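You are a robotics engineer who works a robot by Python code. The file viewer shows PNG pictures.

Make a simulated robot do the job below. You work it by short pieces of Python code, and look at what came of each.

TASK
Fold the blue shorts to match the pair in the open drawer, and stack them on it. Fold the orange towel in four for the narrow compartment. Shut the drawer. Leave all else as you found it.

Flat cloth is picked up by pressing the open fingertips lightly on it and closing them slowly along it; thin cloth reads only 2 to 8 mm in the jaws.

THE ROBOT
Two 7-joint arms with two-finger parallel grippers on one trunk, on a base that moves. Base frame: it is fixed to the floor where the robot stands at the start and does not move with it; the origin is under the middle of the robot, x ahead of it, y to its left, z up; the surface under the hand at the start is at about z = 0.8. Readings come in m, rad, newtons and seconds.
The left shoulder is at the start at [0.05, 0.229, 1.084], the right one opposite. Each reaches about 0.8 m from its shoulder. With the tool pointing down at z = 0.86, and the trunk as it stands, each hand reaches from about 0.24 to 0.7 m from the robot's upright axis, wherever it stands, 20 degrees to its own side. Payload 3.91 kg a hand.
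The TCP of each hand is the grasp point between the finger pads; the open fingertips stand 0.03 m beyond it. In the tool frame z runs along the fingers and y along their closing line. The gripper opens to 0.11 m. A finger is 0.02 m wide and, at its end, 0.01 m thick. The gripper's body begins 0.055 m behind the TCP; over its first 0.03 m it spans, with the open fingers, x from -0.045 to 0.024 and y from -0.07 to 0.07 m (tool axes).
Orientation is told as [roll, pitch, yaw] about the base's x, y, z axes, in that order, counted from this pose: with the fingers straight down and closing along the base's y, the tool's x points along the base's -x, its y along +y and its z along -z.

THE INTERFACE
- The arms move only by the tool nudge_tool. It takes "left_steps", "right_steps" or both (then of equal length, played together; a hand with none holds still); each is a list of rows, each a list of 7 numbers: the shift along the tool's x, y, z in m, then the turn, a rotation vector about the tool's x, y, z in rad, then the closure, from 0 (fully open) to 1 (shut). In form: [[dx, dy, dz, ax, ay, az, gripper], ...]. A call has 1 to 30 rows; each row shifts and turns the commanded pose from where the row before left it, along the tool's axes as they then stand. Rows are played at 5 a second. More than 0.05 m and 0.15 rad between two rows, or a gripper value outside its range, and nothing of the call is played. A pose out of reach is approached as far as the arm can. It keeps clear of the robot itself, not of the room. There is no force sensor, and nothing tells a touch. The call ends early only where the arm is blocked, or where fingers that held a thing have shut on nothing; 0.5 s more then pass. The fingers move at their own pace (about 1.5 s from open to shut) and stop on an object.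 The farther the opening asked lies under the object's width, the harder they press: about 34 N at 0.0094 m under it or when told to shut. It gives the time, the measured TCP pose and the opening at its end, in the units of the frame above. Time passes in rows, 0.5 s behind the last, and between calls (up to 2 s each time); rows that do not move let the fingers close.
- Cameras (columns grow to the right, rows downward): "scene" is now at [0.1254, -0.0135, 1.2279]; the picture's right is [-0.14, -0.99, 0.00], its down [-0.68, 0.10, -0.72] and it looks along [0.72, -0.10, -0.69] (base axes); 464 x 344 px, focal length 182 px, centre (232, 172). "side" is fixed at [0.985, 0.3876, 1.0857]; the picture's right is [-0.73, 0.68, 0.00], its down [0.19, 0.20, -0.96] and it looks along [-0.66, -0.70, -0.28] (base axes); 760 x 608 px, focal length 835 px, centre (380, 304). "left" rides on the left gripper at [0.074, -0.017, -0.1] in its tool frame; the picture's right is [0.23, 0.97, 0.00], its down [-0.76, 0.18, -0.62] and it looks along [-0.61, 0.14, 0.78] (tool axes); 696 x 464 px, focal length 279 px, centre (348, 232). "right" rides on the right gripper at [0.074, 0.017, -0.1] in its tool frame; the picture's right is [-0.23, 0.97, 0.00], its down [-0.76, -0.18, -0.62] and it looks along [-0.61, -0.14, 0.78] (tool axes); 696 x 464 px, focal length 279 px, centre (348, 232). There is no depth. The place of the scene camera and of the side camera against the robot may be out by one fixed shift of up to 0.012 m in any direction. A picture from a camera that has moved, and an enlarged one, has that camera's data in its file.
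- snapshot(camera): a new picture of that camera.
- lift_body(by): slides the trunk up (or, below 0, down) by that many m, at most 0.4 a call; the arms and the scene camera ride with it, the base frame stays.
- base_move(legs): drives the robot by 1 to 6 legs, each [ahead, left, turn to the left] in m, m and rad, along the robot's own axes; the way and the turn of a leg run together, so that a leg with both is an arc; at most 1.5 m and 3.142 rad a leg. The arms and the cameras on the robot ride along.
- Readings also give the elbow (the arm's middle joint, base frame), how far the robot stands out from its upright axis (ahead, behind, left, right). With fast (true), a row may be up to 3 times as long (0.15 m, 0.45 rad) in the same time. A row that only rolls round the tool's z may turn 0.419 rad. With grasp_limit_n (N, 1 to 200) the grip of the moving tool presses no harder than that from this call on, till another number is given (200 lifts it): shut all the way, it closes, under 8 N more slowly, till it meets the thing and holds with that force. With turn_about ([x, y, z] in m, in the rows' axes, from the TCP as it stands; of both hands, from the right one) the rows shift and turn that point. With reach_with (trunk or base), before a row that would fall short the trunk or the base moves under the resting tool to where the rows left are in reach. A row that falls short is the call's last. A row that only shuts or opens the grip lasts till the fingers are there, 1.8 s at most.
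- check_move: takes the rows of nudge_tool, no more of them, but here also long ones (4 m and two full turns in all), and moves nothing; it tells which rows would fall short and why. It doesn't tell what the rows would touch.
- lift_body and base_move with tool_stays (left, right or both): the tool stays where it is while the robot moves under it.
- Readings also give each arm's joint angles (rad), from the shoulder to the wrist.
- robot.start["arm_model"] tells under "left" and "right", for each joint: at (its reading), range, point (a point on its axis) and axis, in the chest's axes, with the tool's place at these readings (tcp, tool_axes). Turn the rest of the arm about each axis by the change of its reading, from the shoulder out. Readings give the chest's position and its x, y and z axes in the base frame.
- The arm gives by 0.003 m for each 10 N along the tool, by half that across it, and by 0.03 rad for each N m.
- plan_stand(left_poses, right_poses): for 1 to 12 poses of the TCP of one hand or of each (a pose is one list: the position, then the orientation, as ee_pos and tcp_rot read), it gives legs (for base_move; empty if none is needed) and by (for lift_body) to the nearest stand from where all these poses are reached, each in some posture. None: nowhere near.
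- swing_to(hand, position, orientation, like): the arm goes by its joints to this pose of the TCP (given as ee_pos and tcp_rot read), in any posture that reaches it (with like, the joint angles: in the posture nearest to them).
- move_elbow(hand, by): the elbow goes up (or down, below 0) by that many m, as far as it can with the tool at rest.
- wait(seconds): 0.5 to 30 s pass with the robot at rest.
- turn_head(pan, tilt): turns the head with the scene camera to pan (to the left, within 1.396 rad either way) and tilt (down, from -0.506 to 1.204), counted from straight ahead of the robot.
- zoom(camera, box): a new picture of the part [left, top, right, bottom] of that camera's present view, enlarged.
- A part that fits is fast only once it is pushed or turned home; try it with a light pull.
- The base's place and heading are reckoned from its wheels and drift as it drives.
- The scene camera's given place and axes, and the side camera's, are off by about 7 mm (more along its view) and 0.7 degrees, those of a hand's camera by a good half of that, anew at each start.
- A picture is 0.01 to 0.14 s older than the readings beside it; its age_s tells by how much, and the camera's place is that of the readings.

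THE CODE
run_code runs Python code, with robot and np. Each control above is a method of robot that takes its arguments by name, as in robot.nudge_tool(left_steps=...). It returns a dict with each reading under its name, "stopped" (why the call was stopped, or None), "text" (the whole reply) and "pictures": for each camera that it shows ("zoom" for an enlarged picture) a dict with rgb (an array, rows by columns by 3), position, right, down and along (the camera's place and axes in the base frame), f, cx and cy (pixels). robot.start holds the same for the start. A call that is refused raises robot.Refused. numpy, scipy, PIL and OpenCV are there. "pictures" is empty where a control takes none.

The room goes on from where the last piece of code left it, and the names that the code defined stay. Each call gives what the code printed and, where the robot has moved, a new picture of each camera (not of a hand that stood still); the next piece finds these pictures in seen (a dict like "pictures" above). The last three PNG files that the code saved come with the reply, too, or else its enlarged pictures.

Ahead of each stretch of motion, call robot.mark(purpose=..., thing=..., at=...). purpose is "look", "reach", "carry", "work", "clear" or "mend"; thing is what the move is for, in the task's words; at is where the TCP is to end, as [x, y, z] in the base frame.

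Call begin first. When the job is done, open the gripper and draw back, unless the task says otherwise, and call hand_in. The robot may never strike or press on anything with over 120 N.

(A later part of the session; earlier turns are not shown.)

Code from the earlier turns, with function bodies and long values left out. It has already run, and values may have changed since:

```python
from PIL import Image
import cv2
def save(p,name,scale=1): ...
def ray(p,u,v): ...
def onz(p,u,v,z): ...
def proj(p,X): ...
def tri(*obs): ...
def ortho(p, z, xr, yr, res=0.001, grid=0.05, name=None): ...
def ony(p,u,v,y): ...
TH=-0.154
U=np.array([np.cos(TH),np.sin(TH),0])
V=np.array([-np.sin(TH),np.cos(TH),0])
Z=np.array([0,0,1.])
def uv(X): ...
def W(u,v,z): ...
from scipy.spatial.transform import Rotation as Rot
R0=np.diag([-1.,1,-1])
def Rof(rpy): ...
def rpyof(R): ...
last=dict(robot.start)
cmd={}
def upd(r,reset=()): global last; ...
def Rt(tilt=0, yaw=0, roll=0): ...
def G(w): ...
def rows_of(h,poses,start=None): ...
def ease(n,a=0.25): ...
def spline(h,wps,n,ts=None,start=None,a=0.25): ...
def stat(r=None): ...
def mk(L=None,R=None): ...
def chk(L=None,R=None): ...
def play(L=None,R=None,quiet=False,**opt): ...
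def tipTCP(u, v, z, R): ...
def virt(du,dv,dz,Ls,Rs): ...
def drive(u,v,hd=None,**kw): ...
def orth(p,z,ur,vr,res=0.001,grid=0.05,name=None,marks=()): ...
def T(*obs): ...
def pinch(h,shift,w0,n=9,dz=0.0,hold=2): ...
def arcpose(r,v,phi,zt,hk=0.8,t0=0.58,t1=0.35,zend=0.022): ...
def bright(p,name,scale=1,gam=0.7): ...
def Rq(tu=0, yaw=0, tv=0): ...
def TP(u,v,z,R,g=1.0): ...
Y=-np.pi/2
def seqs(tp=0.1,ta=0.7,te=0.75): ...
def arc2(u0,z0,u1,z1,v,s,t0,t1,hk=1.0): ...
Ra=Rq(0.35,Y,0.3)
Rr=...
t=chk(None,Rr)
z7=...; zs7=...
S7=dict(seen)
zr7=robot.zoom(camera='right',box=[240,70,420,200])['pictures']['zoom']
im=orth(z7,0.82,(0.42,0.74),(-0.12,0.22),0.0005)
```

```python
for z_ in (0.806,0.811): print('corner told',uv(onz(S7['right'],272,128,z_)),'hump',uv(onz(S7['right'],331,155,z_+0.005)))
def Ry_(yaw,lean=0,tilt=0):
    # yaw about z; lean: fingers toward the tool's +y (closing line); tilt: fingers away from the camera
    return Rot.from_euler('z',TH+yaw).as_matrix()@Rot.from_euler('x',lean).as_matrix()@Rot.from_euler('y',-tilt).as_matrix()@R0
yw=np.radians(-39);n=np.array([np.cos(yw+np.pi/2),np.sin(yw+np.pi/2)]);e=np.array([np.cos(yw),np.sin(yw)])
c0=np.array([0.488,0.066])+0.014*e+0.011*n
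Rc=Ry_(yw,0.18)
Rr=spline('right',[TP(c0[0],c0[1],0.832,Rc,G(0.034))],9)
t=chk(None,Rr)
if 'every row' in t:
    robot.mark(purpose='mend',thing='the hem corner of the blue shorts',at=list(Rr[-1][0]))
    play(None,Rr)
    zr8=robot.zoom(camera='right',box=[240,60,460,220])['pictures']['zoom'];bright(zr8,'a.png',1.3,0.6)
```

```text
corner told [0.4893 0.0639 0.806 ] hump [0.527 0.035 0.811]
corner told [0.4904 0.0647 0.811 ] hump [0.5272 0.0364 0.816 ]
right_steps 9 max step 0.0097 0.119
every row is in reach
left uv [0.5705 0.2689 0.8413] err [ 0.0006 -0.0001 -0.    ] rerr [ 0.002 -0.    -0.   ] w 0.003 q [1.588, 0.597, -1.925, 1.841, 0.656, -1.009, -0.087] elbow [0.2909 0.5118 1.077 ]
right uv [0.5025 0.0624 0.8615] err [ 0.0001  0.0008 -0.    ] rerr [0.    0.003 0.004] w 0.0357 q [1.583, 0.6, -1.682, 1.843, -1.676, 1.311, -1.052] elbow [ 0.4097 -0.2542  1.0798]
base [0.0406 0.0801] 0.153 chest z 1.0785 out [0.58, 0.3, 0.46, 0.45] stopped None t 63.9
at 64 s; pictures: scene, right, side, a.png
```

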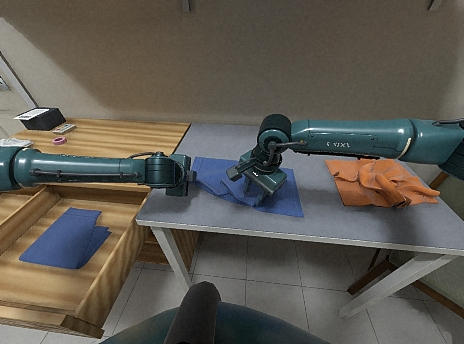

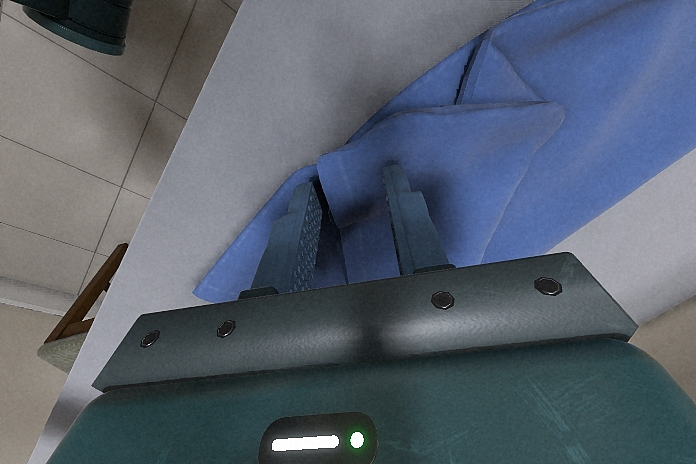

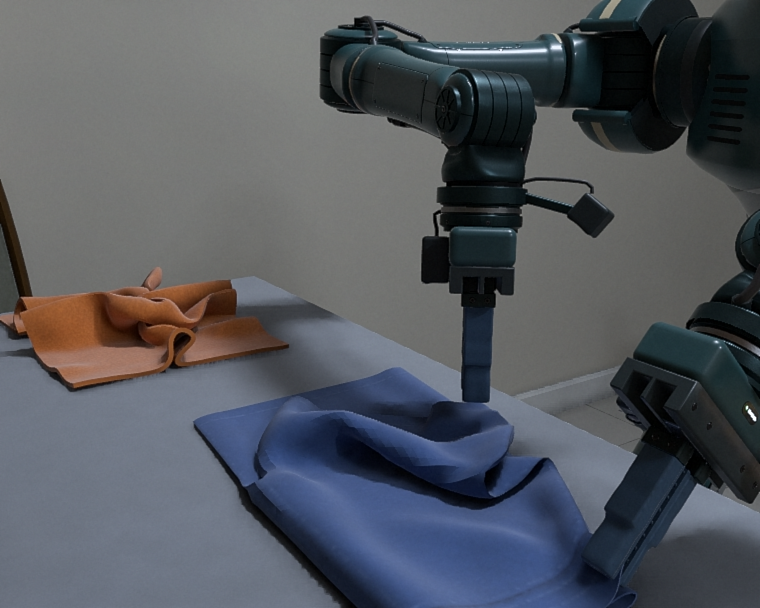

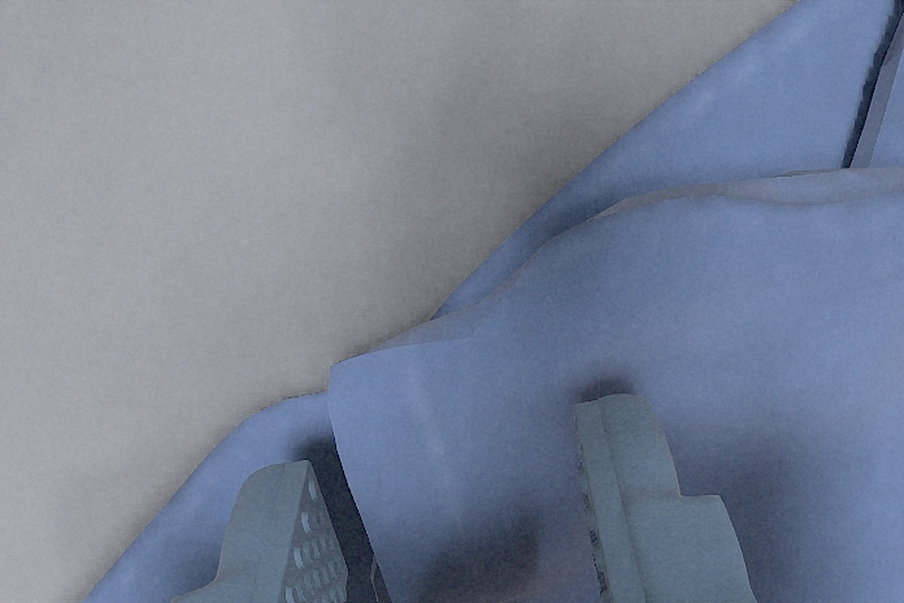

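```python
S8=dict(seen)
print('corner',T((zr8,330/1.3,366/1.3),(zr7,174/1.3,280/1.3)))
print('hump',T((S8['right'],340,228),(zr7,446/1.3,392/1.3)))
def tips(h,w=None):
    p=np.array(last[h+'_ee_pos']);R=Rof(last[h+'_tcp_rot']);w=w or last[h+'_width']
    return [uv(p+R@np.array([0,s*w/2,0.03])) for s in (-1,1)]
print(tips('right'))
```

```text
corner (array([0.4882, 0.0655, 0.8077]), array([0.0025, 0.0025]))
hump (array([0.5258, 0.0375, 0.8146]), array([0.0007, 0.0007]))
[array([0.4947, 0.0529, 0.8288]), array([0.5168, 0.0803, 0.8351])]
at 64 s; pictures: none, as the robot has not moved
```

```python
Rr=spline('right',[TP(c0[0],c0[1],0.803,Rc,G(0.034))],4)
play(None,Rr,quiet=True)
N=n[0]*U+n[1]*V
play(None,pinch('right',0.008*N,0.034,n=7));
bright(robot.zoom(camera='right',box=[240,60,460,220])['pictures']['zoom'],'a.png',1.3,0.6)
```

```text
left uv [0.5704 0.269  0.8414] err [ 0.0005 -0.      0.0001] rerr [ 0.002 -0.    -0.   ] w 0.003 q [1.588, 0.597, -1.925, 1.841, 0.656, -1.009, -0.087] elbow [0.291  0.5118 1.0761]
right uv [0.5073 0.0681 0.8338] err [-0.0002  0.0003  0.0013] rerr [-0.003  0.003  0.001] w 0.0053 q [1.532, 0.571, -1.707, 1.796, -1.724, 1.272, -1.056] elbow [ 0.4124 -0.2455  1.066 ]
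base [0.0406 0.0801] 0.153 chest z 1.0785 out [0.58, 0.3, 0.46, 0.44] stopped None t 67.3
at 67 s; pictures: scene, right, side, a.png
```

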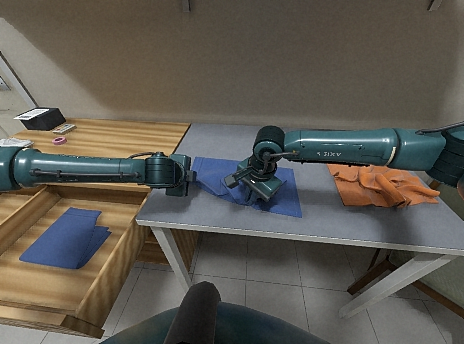

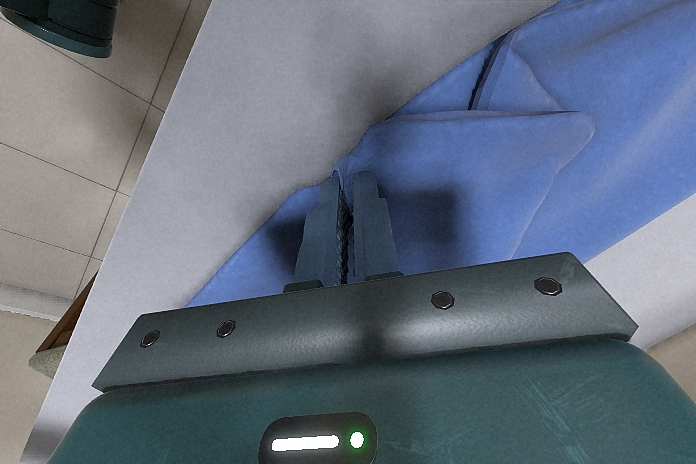

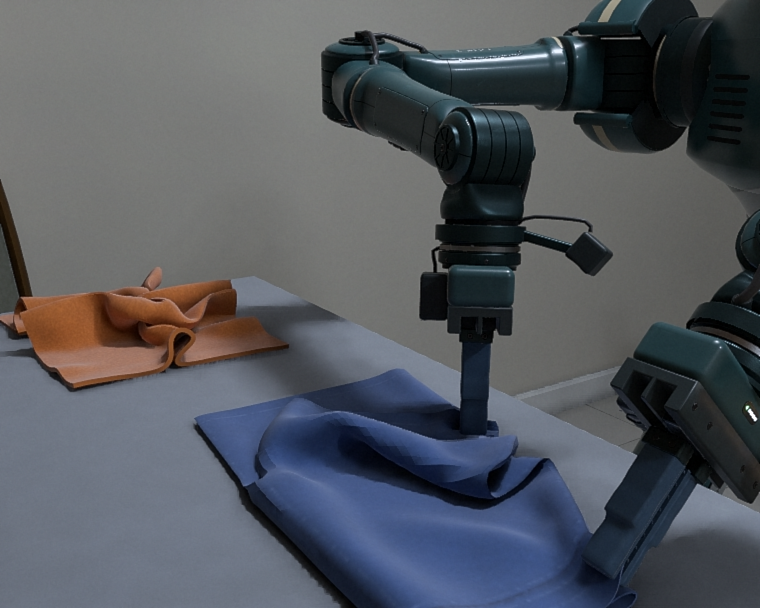

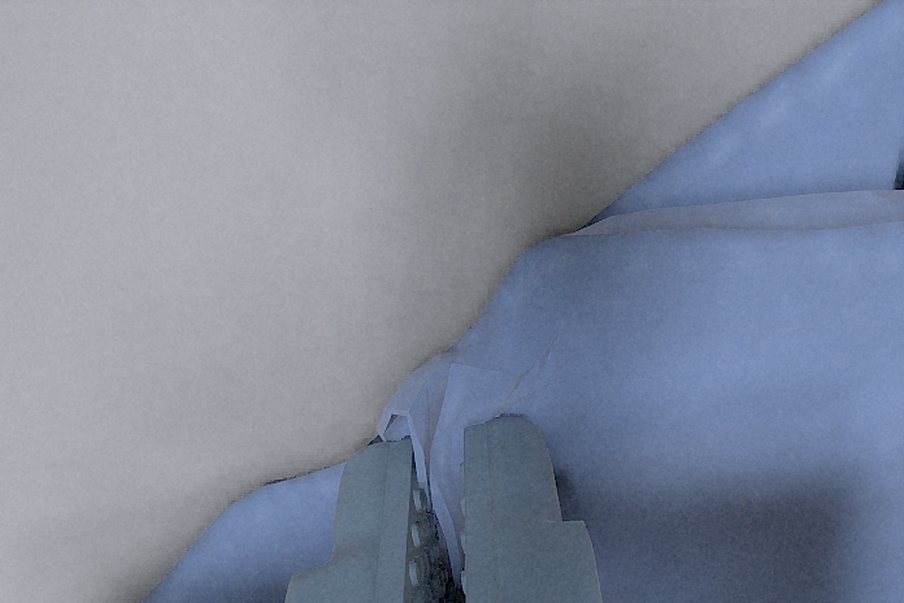

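```python
Rr=spline('right',[TP(0.505,0.062,0.835,Ry_(np.radians(-33),0.25)),TP(0.492,0.0,0.848,Ry_(np.radians(-12),0.45))],9,ts=[0,0.4,1])
t=chk(None,Rr)
if 'every row' in t:
    robot.mark(purpose='mend',thing='draw the hem corner of the blue shorts to its place',at=list(TP(0.486,-0.048,0.812,Ry_(0,0.6))[0]))
    play(None,Rr)
    z9=robot.zoom(camera='scene',box=[180,135,320,235])['pictures']['zoom'];bright(z9,'a.png',2)
```

```text
right_steps 9 max step 0.0181 0.103
every row is in reach
left uv [0.5706 0.2691 0.8412] err [ 0.0007  0.0001 -0.0001] rerr [ 0.002 -0.    -0.   ] w 0.003 q [1.588, 0.597, -1.925, 1.841, 0.656, -1.009, -0.087] elbow [0.2911 0.5116 1.0769]
right uv [ 0.4895 -0.012   0.8753] err [0.0002 0.0008 0.0003] rerr [-0.001 -0.002 -0.002] w 0.0023 q [1.497, 1.018, -1.592, 2.035, -1.552, 1.072, -1.784] elbow [ 0.3384 -0.3614  1.0651]
base [0.0406 0.0801] 0.153 chest z 1.0785 out [0.58, 0.3, 0.46, 0.54] stopped None t 69.5
at 70 s; pictures: scene, right, side, a.png
```

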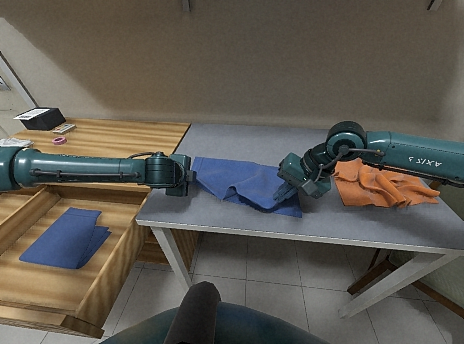

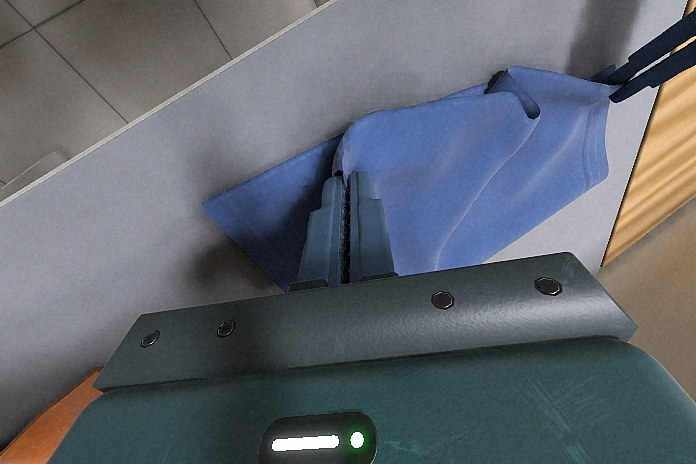

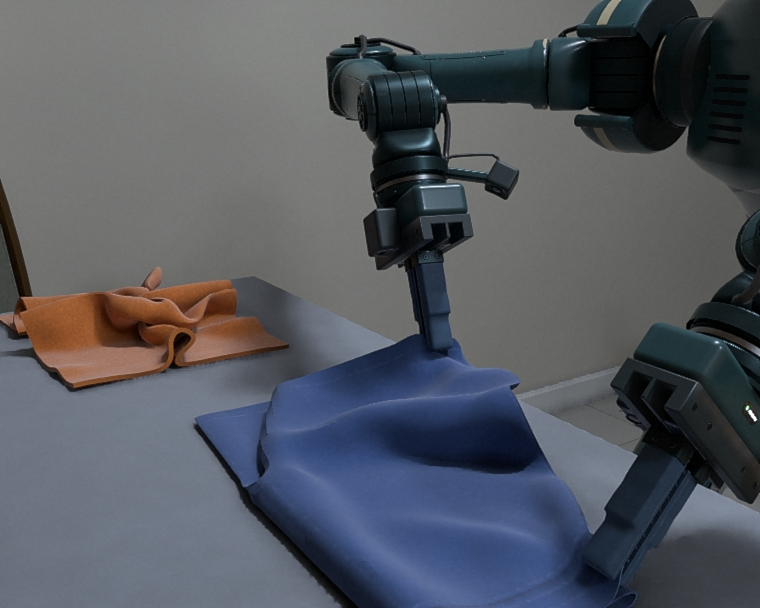

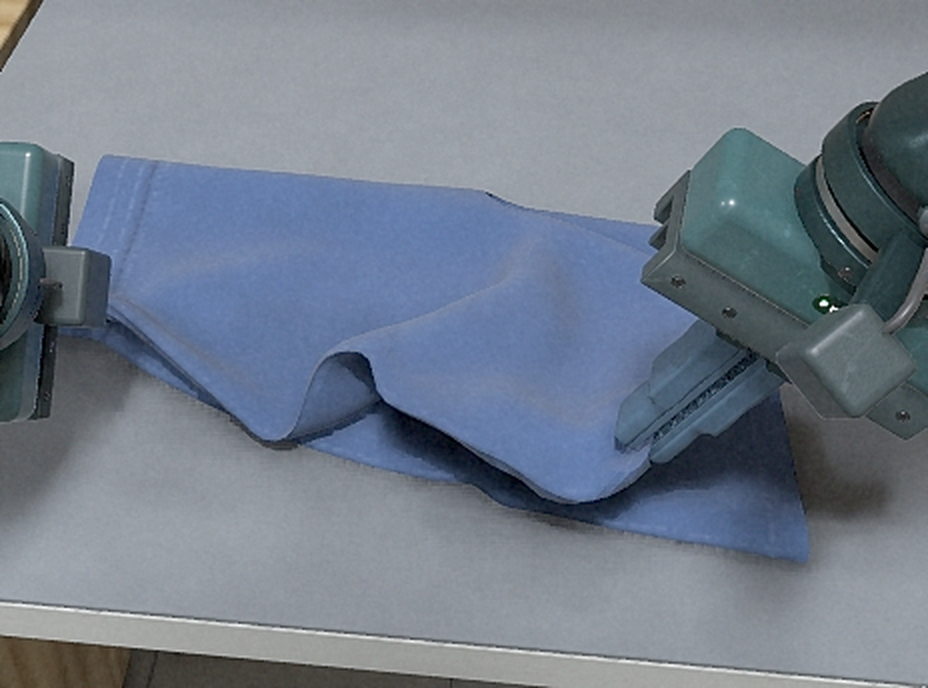

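```python
Rr=spline('right',[TP(0.497,-0.04,0.835,Ry_(np.radians(-4),0.58)),TP(0.498,-0.057,0.816,Ry_(0,0.65))],7)
t=chk(None,Rr)
if 'every row' in t:
    play(None,Rr)
    z9=robot.zoom(camera='scene',box=[180,135,320,235])['pictures']['zoom'];bright(z9,'a.png',2)
```

```text
right_steps 7 max step 0.014 0.05
every row is in reach
left uv [0.5706 0.2691 0.8412] err [ 0.0007  0.0001 -0.0001] rerr [ 0.  0. -0.] w 0.003 q [1.588, 0.597, -1.925, 1.841, 0.656, -1.009, -0.087] elbow [0.2911 0.5116 1.0769]
right uv [ 0.4985 -0.0748  0.8399] err [0.0005 0.0003 0.    ] rerr [0.003 0.003 0.003] w 0.0023 q [1.304, 1.204, -1.534, 1.885, -1.206, 0.951, -2.506] elbow [ 0.2894 -0.3984  1.045 ]
base [0.0406 0.0801] 0.153 chest z 1.0785 out [0.58, 0.3, 0.46, 0.57] stopped None t 71.4
at 72 s; pictures: scene, right, side, a.png
```

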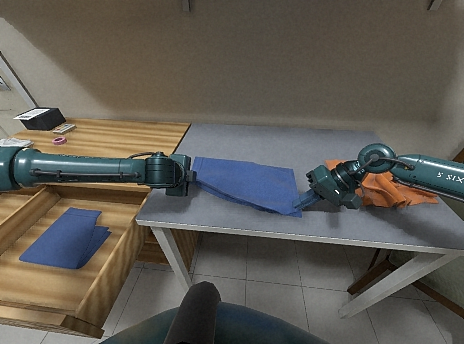

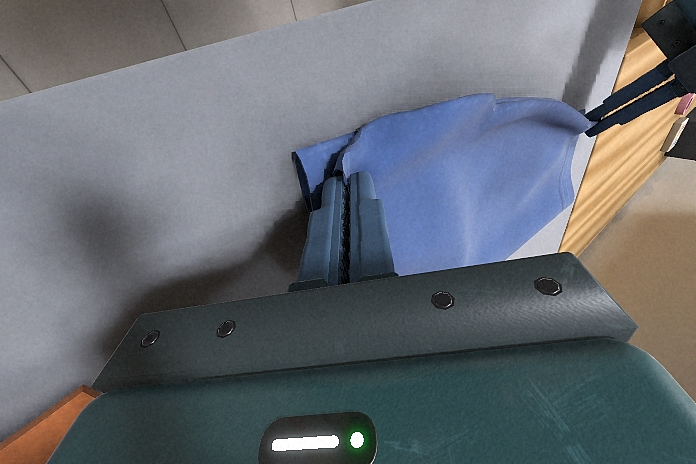

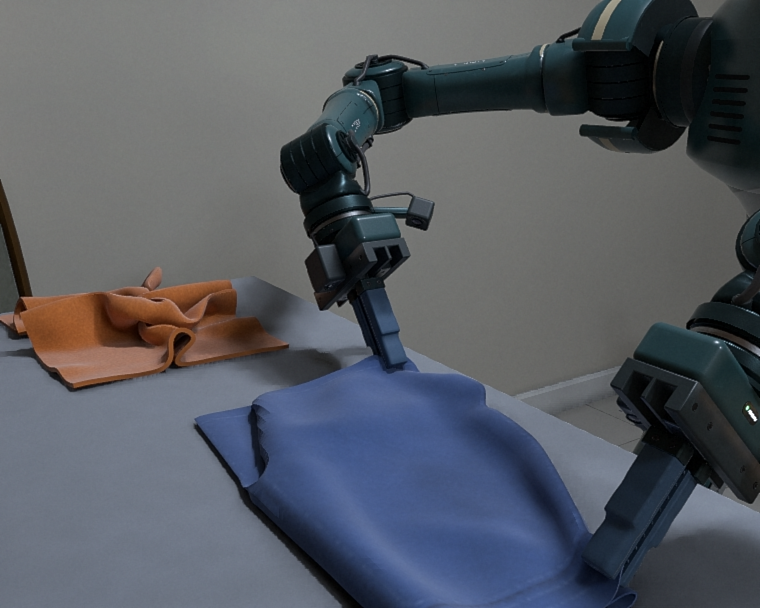

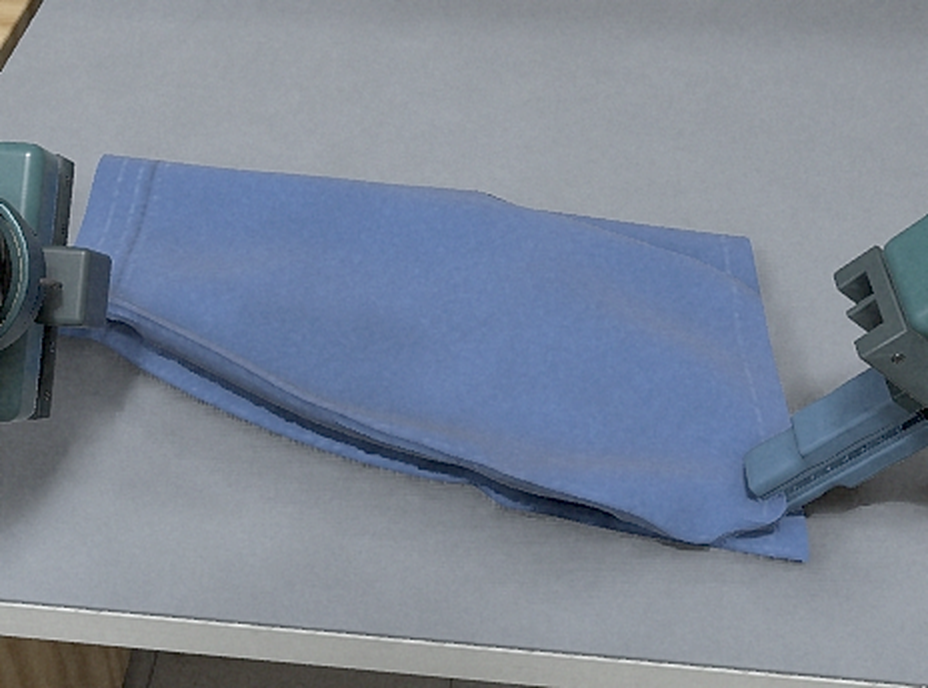

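```python
def release(h,w=0.024,back=0.035):
    p,R,g=cmd[h];z=R[:,2]
    out=[(p+0.001*Z,R,G(w*0.6)),(p+0.003*Z-0.002*z,R,G(w))]
    out+=[(p+0.004*Z-back*s*z,R,G(w)) for s in (0.2,0.55,1.0)]
    return out
L=release('left');Rr=release('right')
L+=spline('left',[TP(0.52,0.36,0.90,Rq(0.45,Y*0.6),G(0.04)),TP(0.50,0.42,0.95,Rq(0.2,Y*0.3),G(0.06))],10,start=L[-1],a=0.15)
Rr+=spline('right',[TP(0.52,-0.09,0.89,Ry_(0,0.35,0.15),G(0.04)),TP(0.56,-0.07,0.95,Ry_(0,0.1,0.3),G(0.05))],10,start=Rr[-1],a=0.15)
t=chk(L,Rr)
if 'every row' in t:
    robot.mark(purpose='clear',thing='the blue shorts',at=list(Rr[-1][0]))
    play(L,Rr)
    z9=robot.zoom(camera='scene',box=[180,135,320,235])['pictures']['zoom'];bright(z9,'a.png',2)
    im=orth(z9,0.812,(0.42,0.78),(-0.12,0.33),0.0005);Image.fromarray((255*(im/255)**0.7).astype(np.uint8)).save('b.png')
```

```text
left_steps 15 max step 0.023 0.14
right_steps 15 max step 0.0209 0.07
every row is in reach
left uv [0.4943 0.4195 0.9804] err [ 0.0003 -0.0005  0.001 ] rerr [0.003 0.    0.004] w 0.0597 q [1.874, 0.937, -1.689, 1.721, 1.648, -1.51, 0.161] elbow [0.2047 0.5793 1.1331]
right uv [ 0.5519 -0.0724  0.978 ] err [ 0.0008  0.0005 -0.0005] rerr [ 0.001  0.005 -0.   ] w 0.0486 q [1.752, 0.956, -1.525, 1.902, -1.628, 1.499, -2.021] elbow [ 0.3486 -0.3477  1.111 ]
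base [0.0406 0.0801] 0.153 chest z 1.0753 out [0.54, 0.3, 0.53, 0.53] stopped None t 75.6
at 76 s; pictures: scene, right, left, side, a.png, b.png
```

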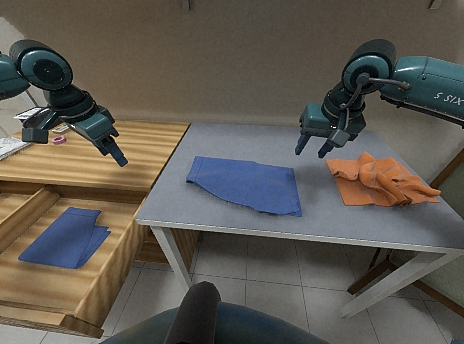

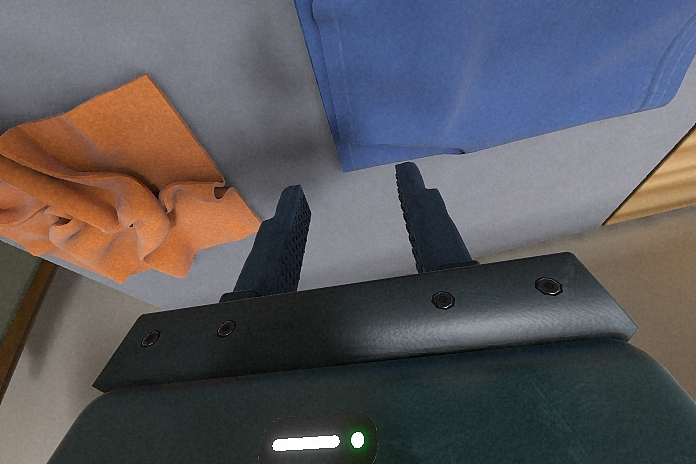

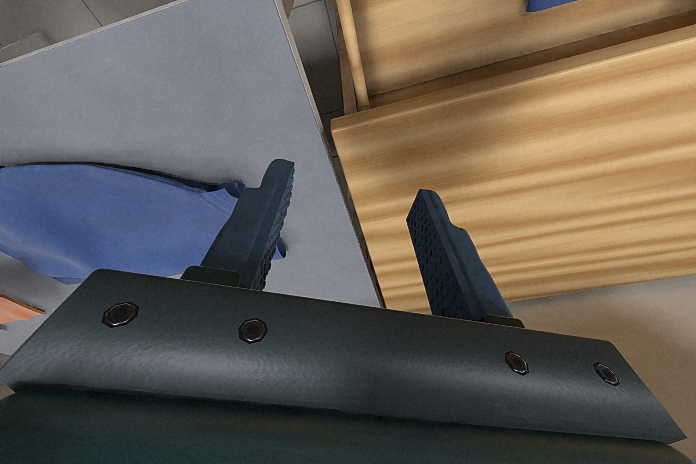

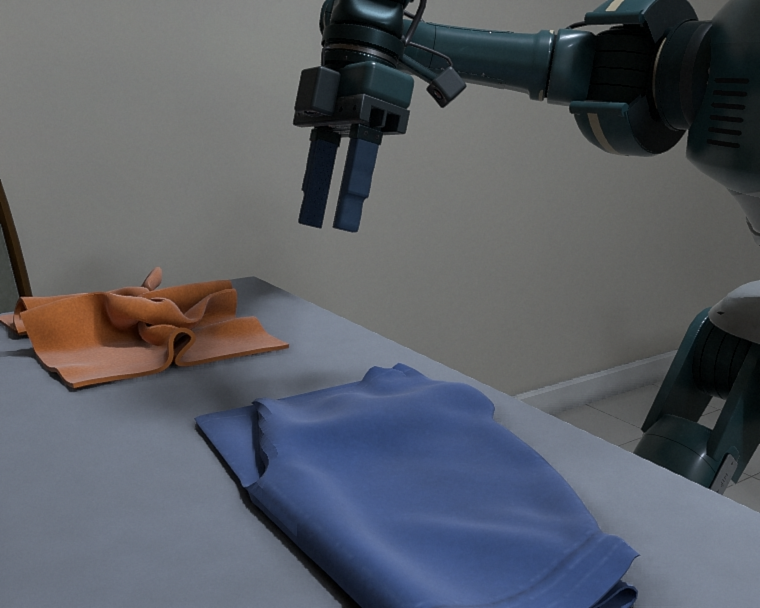

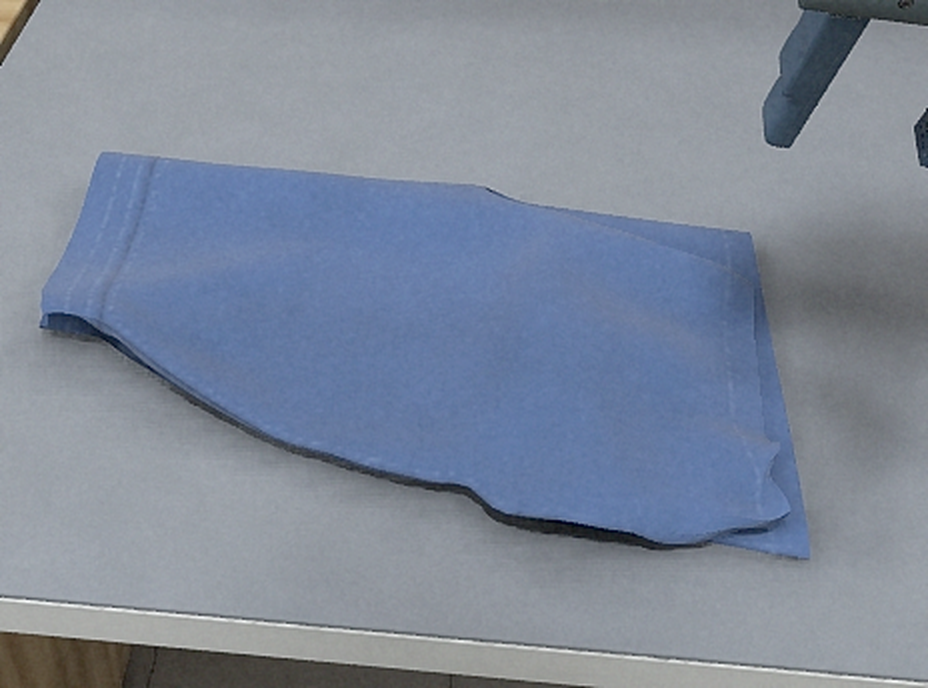

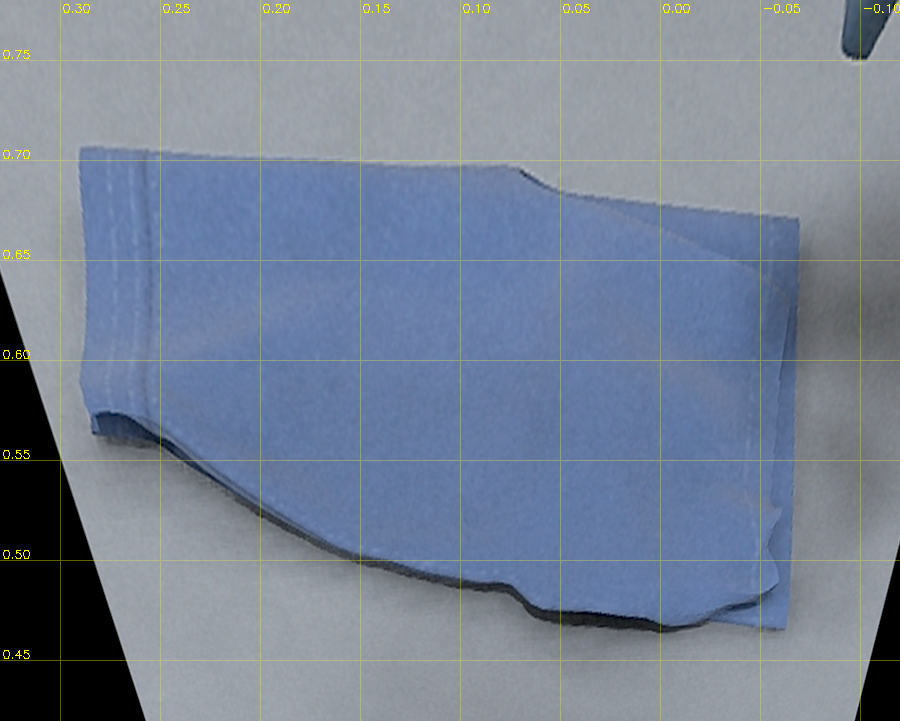

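```python
S9=dict(seen)
zs9=robot.zoom(camera='side',box=[185,370,345,500])['pictures']['zoom'];bright(zs9,'a.png',1.3,0.55)
zr9=robot.zoom(camera='right',box=[290,40,490,185])['pictures']['zoom'];bright(zr9,'b.png',1.3,0.7)
zc9=robot.zoom(camera='scene',box=[240,152,318,222])['pictures']['zoom'];bright(zc9,'c.png',2,0.7)
```

```text
at 76 s; pictures: a.png, b.png, c.png
```

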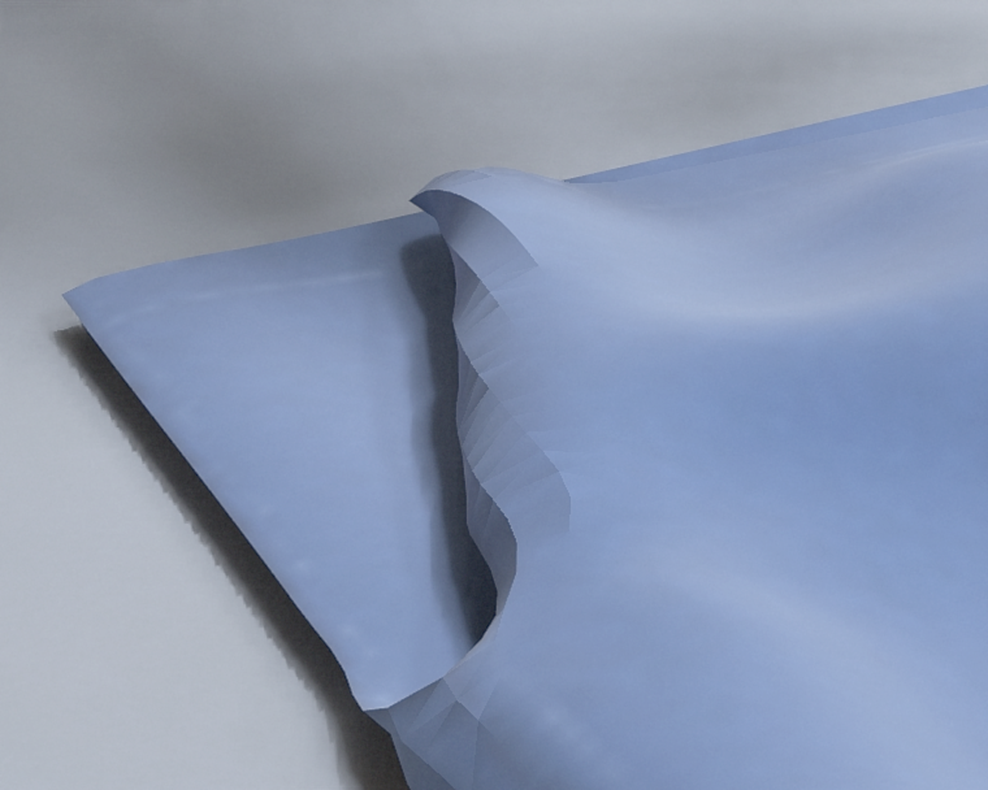

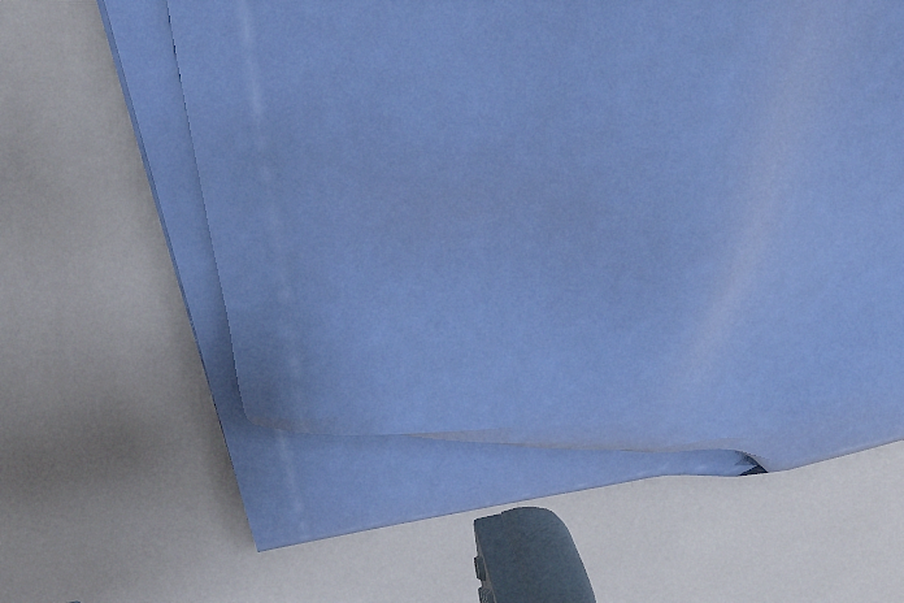

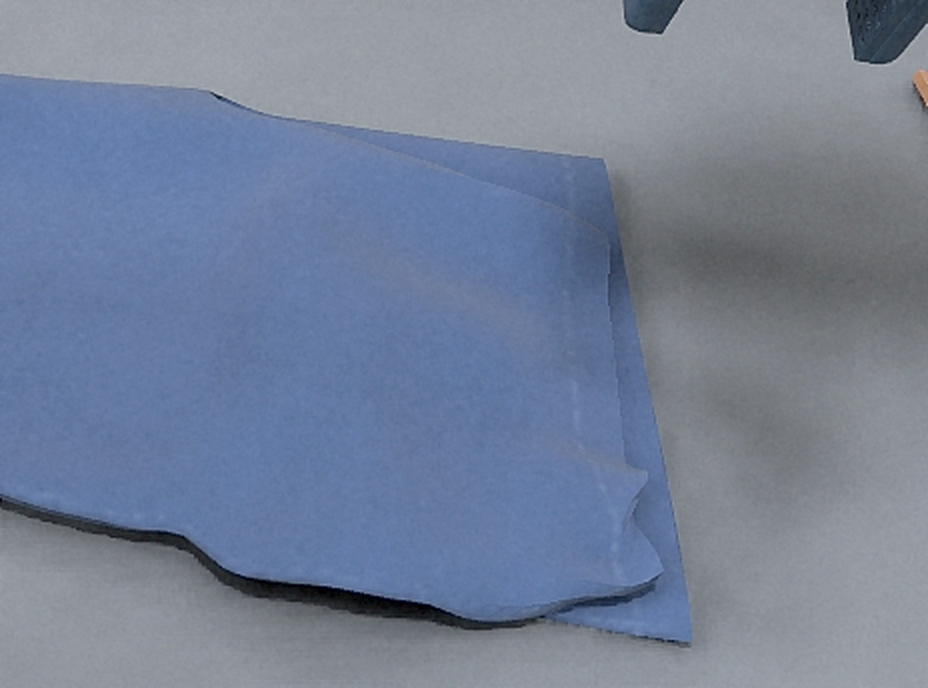

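```python
def virt2(u,v,hd,dz,Ls,Rs):
    x,y,h=last['robot x, y, heading'];b0=np.array([x,y,0]);b1=W(u,v,dz)
    Q=Rot.from_euler('z',h-(hd+TH)).as_matrix()
    f=lambda S:[(b0+Q@(p-b1),Q@R,g) for p,R,g in S] if S else None
    return robot.check_move(**mk(f(Ls),f(Rs)))['text']
def fold2(tl):
    Rs=[TP(0.64,0.26,0.86,Ry_(0,-0.1,tl)),TP(0.64,0.26,0.80,Ry_(0,-0.1,tl)),TP(0.64,0.2,0.92,Ry_(0,0.1,tl)),TP(0.64,0.085,0.96,Ry_(0,0.35,tl)),TP(0.64,-0.02,0.91,Ry_(0,0.65,tl)),TP(0.64,-0.08,0.82,Ry_(0,0.75,tl))]
    Ls=[TP(0.5,0.53,0.97,Rq(0.1,-0.9))]*len(Rs)
    return Ls,Rs
def pick():
    Ls=[TP(0.6,0.35,0.97,Rq(0,-np.pi/2)),TP(0.672,0.085,0.9,Rq(0,-np.pi+0.01)),TP(0.672,0.085,0.80,Rq(0,-np.pi+0.01)),TP(0.62,0.16,1.05,Rq(0,-np.pi*0.85))]
    Rs=[TP(0.53,-0.05,0.97,Rq(0.2,-np.pi/2)),TP(0.53,0.085,0.9,Rq(0.4,-np.pi+0.01)),TP(0.53,0.085,0.80,Rq(0.4,-np.pi+0.01)),TP(0.495,0.095,1.05,Ry_(-np.pi*0.85,0,-0.4))]
    return Ls,Rs
for st in ((0.11,0.10,0,0),(0.10,0.12,0.0,0),(0.09,0.1,0,0)):
    for tl in (0.35,0.5): print(st,tl,virt2(*st,*fold2(tl))[:200])
    print('pick',virt2(*st,*pick())[:400],'\n')
```

```text
(0.11, 0.1, 0, 0) 0.35 every row is in reach
(0.11, 0.1, 0, 0) 0.5 every row is in reach
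pick every row is in reach 

(0.1, 0.12, 0.0, 0) 0.35 every row is in reach
(0.1, 0.12, 0.0, 0) 0.5 every row is in reach
pick every row is in reach 

(0.09, 0.1, 0, 0) 0.35 right hand would fall short: row 1, 2 (row 1: joint 2 at its end (1 is at the shoulder); short by 0.006 m and 0.0 rad; another posture of the arm reaches the last pose; with reach_with the robot looks
(0.09, 0.1, 0, 0) 0.5 every row is in reach
pick every row is in reach
at 76 s; pictures: scene, side
```

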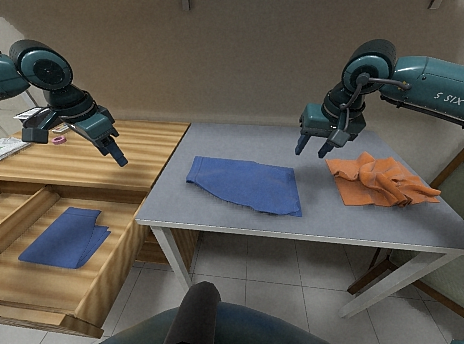

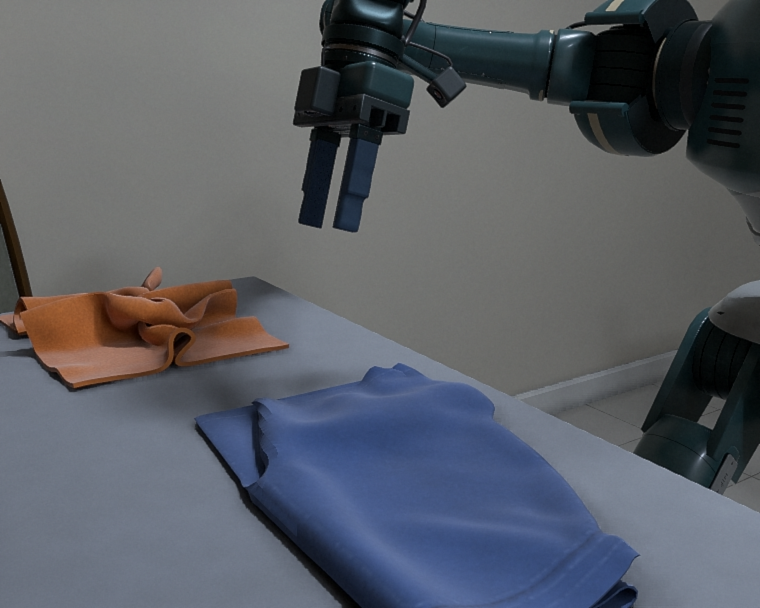

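```python
tl=0.35
pre=TP(0.638,0.266,0.845,Ry_(0,-0.12,tl),G(0.046))
robot.mark(purpose='reach',thing='the waistband of the blue shorts',at=list(pre[0]))
r=drive(0.108,0.11,0.0)
Rr=spline('right',[TP(0.63,0.15,0.915,Ry_(0,-0.05,tl),G(0.046)),pre],14)
L=spline('left',[TP(0.55,0.50,0.96,Rq(0.1,-1.0),G(0.06))],9);L+=[L[-1]]*5
t=chk(L,Rr)
if 'every row' in t:
    play(L,Rr)
    zr=robot.zoom(camera='right',box=[200,30,520,260])['pictures']['zoom'];bright(zr,'a.png',1.3,0.6)
```

```text
left uv [0.6079 0.3759 0.9797] err [0. 0. 0.] rerr [0. 0. 0.] w 0.0597 q [1.874, 0.935, -1.689, 1.721, 1.646, -1.51, 0.159] elbow [0.3447 0.5766 1.133 ]
right uv [ 0.5892 -0.1194  0.9774] err [0. 0. 0.] rerr [0. 0. 0.] w 0.0486 q [1.751, 0.96, -1.525, 1.908, -1.632, 1.496, -2.019] elbow [ 0.3455 -0.3614  1.1109]
base [0.1052 0.1095] 0.0 chest z 1.0753 out [0.54, 0.3, 0.53, 0.54] stopped None t 76.9
left_steps 14 max step 0.0187 0.053
right_steps 14 max step 0.0369 0.035
every row is in reach
left uv [0.5461 0.5006 0.9892] err [-0.0009  0.0006 -0.0007] rerr [0.002 0.    0.002] w 0.0597 q [1.899, 1.255, -1.642, 1.763, 1.665, -1.7, -0.487] elbow [0.2636 0.6279 1.1109]
right uv [0.6271 0.2699 0.8741] err [-0.0006  0.0005  0.0011] rerr [0.002 0.    0.001] w 0.0456 q [1.59, -0.403, -1.717, 0.789, -1.819, 1.454, -1.937] elbow [0.4317 0.0214 1.078 ]
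base [0.1056 0.1097] 0.0 chest z 1.0757 out [0.55, 0.3, 0.58, 0.3] stopped None t 80.7
at 81 s; pictures: scene, right, left, side, a.png
```

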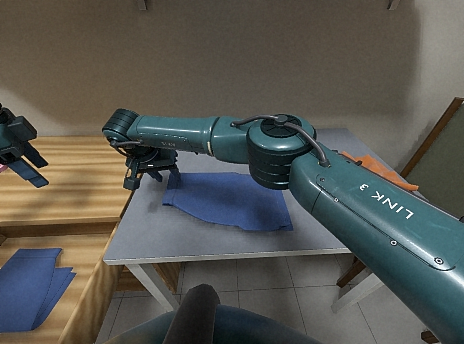

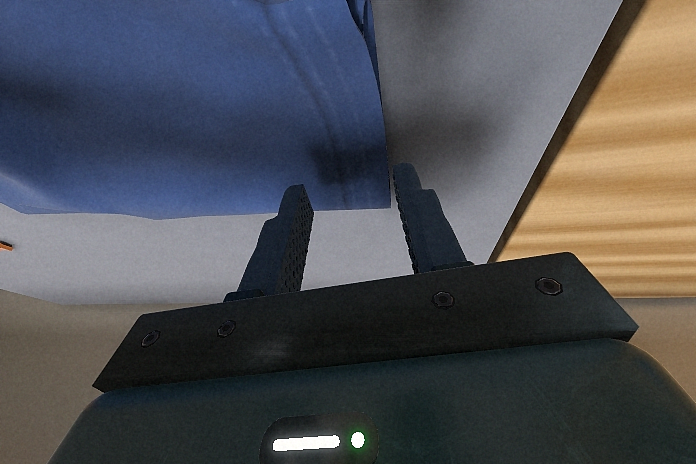

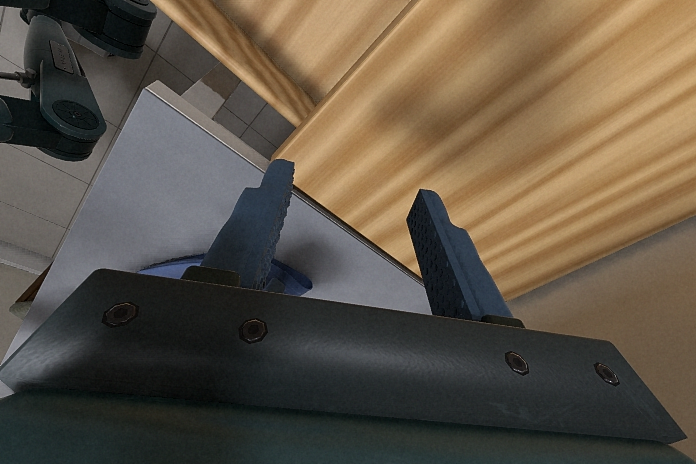

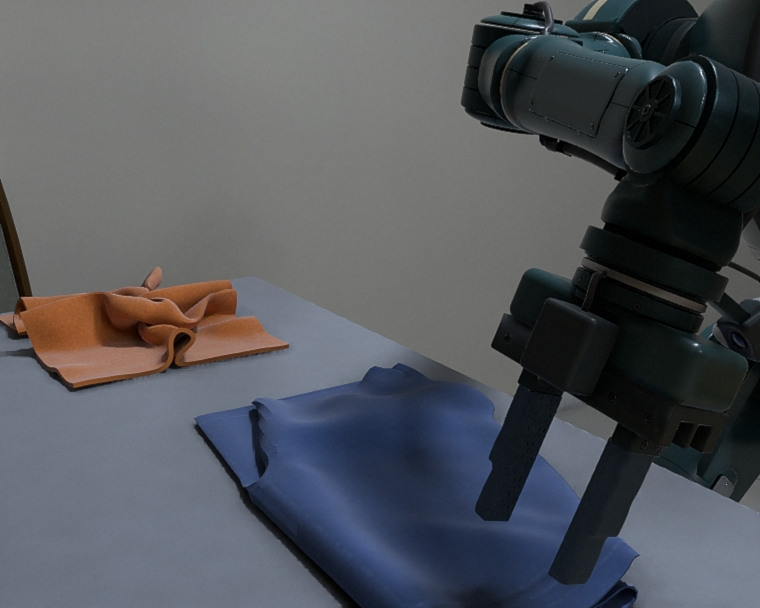

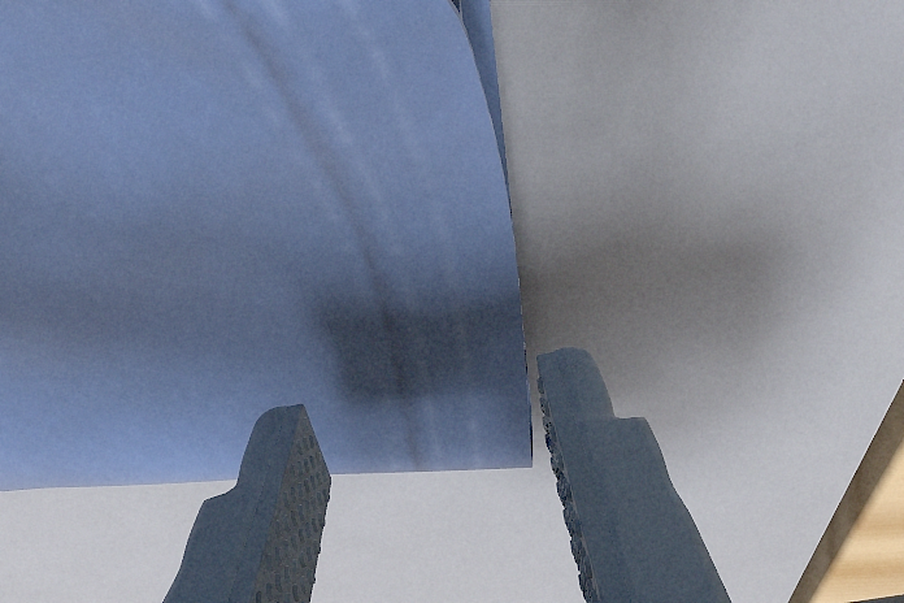

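```python
S10=dict(seen)
for z_ in (0.796,0.80):
    print(z_,[uv(onz(zr,a/1.3,b/1.3,z_)) for a,b in ((492,2),(511,210),(526,350),(532,466))])
print('spine top',uv(onz(zr,531/1.3,466/1.3,0.81)))
print(tips('right'))
zs10=robot.zoom(camera='side',box=[450,470,660,608])['pictures']['zoom']
im=np.asarray(zs10['rgb']).astype(float);im=(255*(im/255)**0.55).astype(np.uint8).copy()
p=np.array(last['right_ee_pos']);R=Rof(last['right_tcp_rot'])
for s in (-1,1):
    for dx in (-.01,.01):
        for dy in (.0228,.0328):
            q=proj(zs10,p+R@np.array([dx,s*dy,0.03]));cv2.circle(im,(int(q[0]),int(q[1])),3,(255,0,0),-1)
Image.fromarray(im).save('a.png')
print(robot.check_move(**mk(None,[TP(0.638,0.266,0.80,Ry_(0,-0.12,tl))]))['text'])
```

```text
0.796 [array([0.5871, 0.29  , 0.796 ]), array([0.6286, 0.2888, 0.796 ]), array([0.6725, 0.2881, 0.796 ]), array([0.727 , 0.2851, 0.796 ])]
0.8 [array([0.5853, 0.2902, 0.8   ]), array([0.6257, 0.289 , 0.8   ]), array([0.6683, 0.2883, 0.8   ]), array([0.7214, 0.2854, 0.8   ])]
spine top [0.7072 0.2859 0.81  ]
[array([0.6374, 0.2439, 0.8488]), array([0.6374, 0.2892, 0.8434])]
every row is in reach
at 81 s; pictures: scene, side, a.png
```

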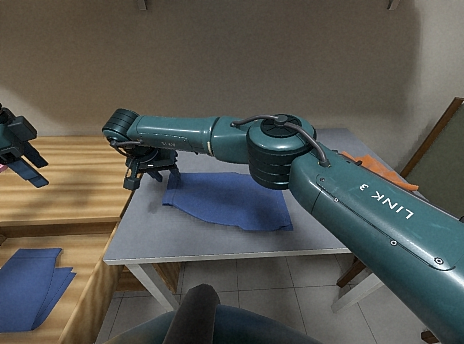

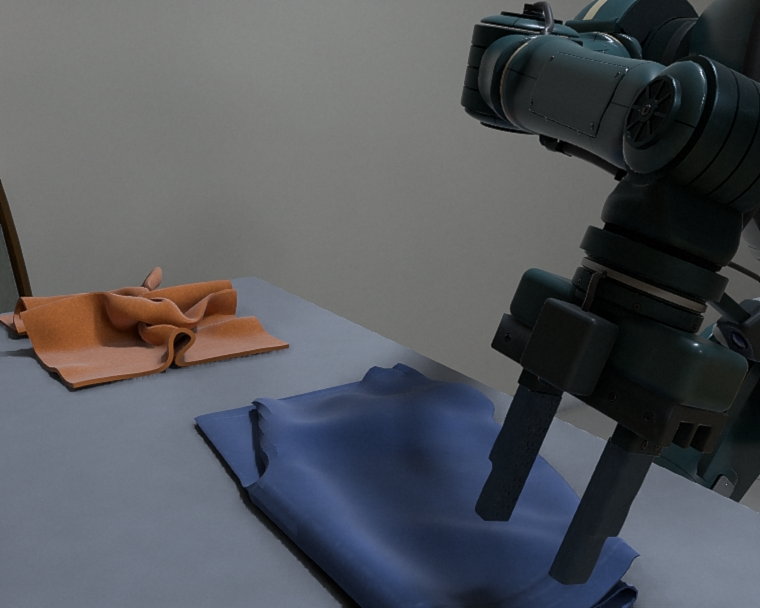

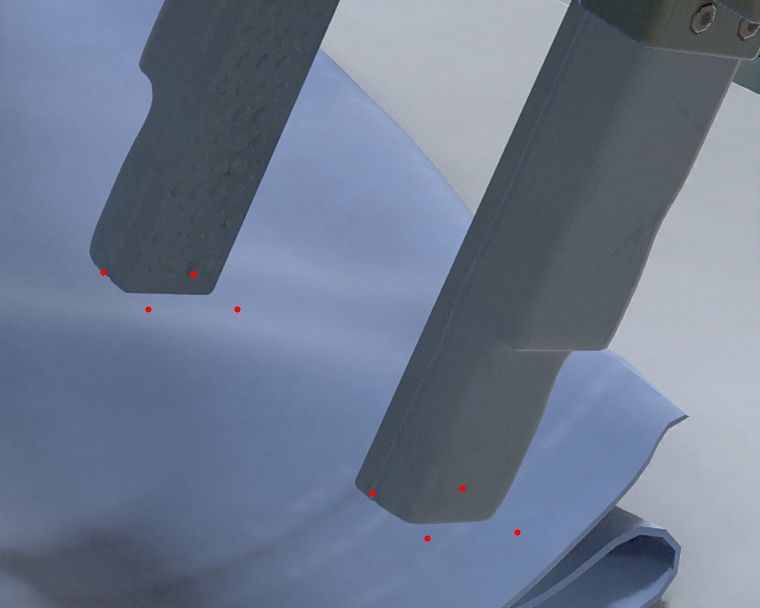

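```python
Rw=Ry_(0,-0.12,tl)
Rr=spline('right',[TP(0.641,0.270,0.82,Rw,G(0.046)),TP(0.641,0.270,0.800,Rw,G(0.046))],6,ts=[0,0.45,1])
play(None,Rr);print(tips('right'))
bright(robot.zoom(camera='right',box=[240,80,480,250])['pictures']['zoom'],'a.png',1.3,0.6)
```

```text
left uv [0.546  0.5004 0.9898] err [-0.001   0.0004 -0.0001] rerr [0.002 0.    0.002] w 0.0597 q [1.888, 1.258, -1.635, 1.766, 1.662, -1.696, -0.487] elbow [0.2628 0.6276 1.113 ]
right uv [0.6283 0.2711 0.8639] err [-0.0025 -0.0023  0.0359] rerr [0.002 0.    0.001] w 0.0456 q [1.473, -0.408, -1.557, 0.768, -2.04, 1.515, -1.97] elbow [0.4296 0.0232 1.0522]
base [0.1056 0.1097] 0.0 chest z 1.0783 out [0.55, 0.3, 0.58, 0.3] stopped None t 81.6
[array([0.6386, 0.2451, 0.8386]), array([0.6385, 0.2904, 0.8332])]
at 82 s; pictures: scene, right, side, a.png
```

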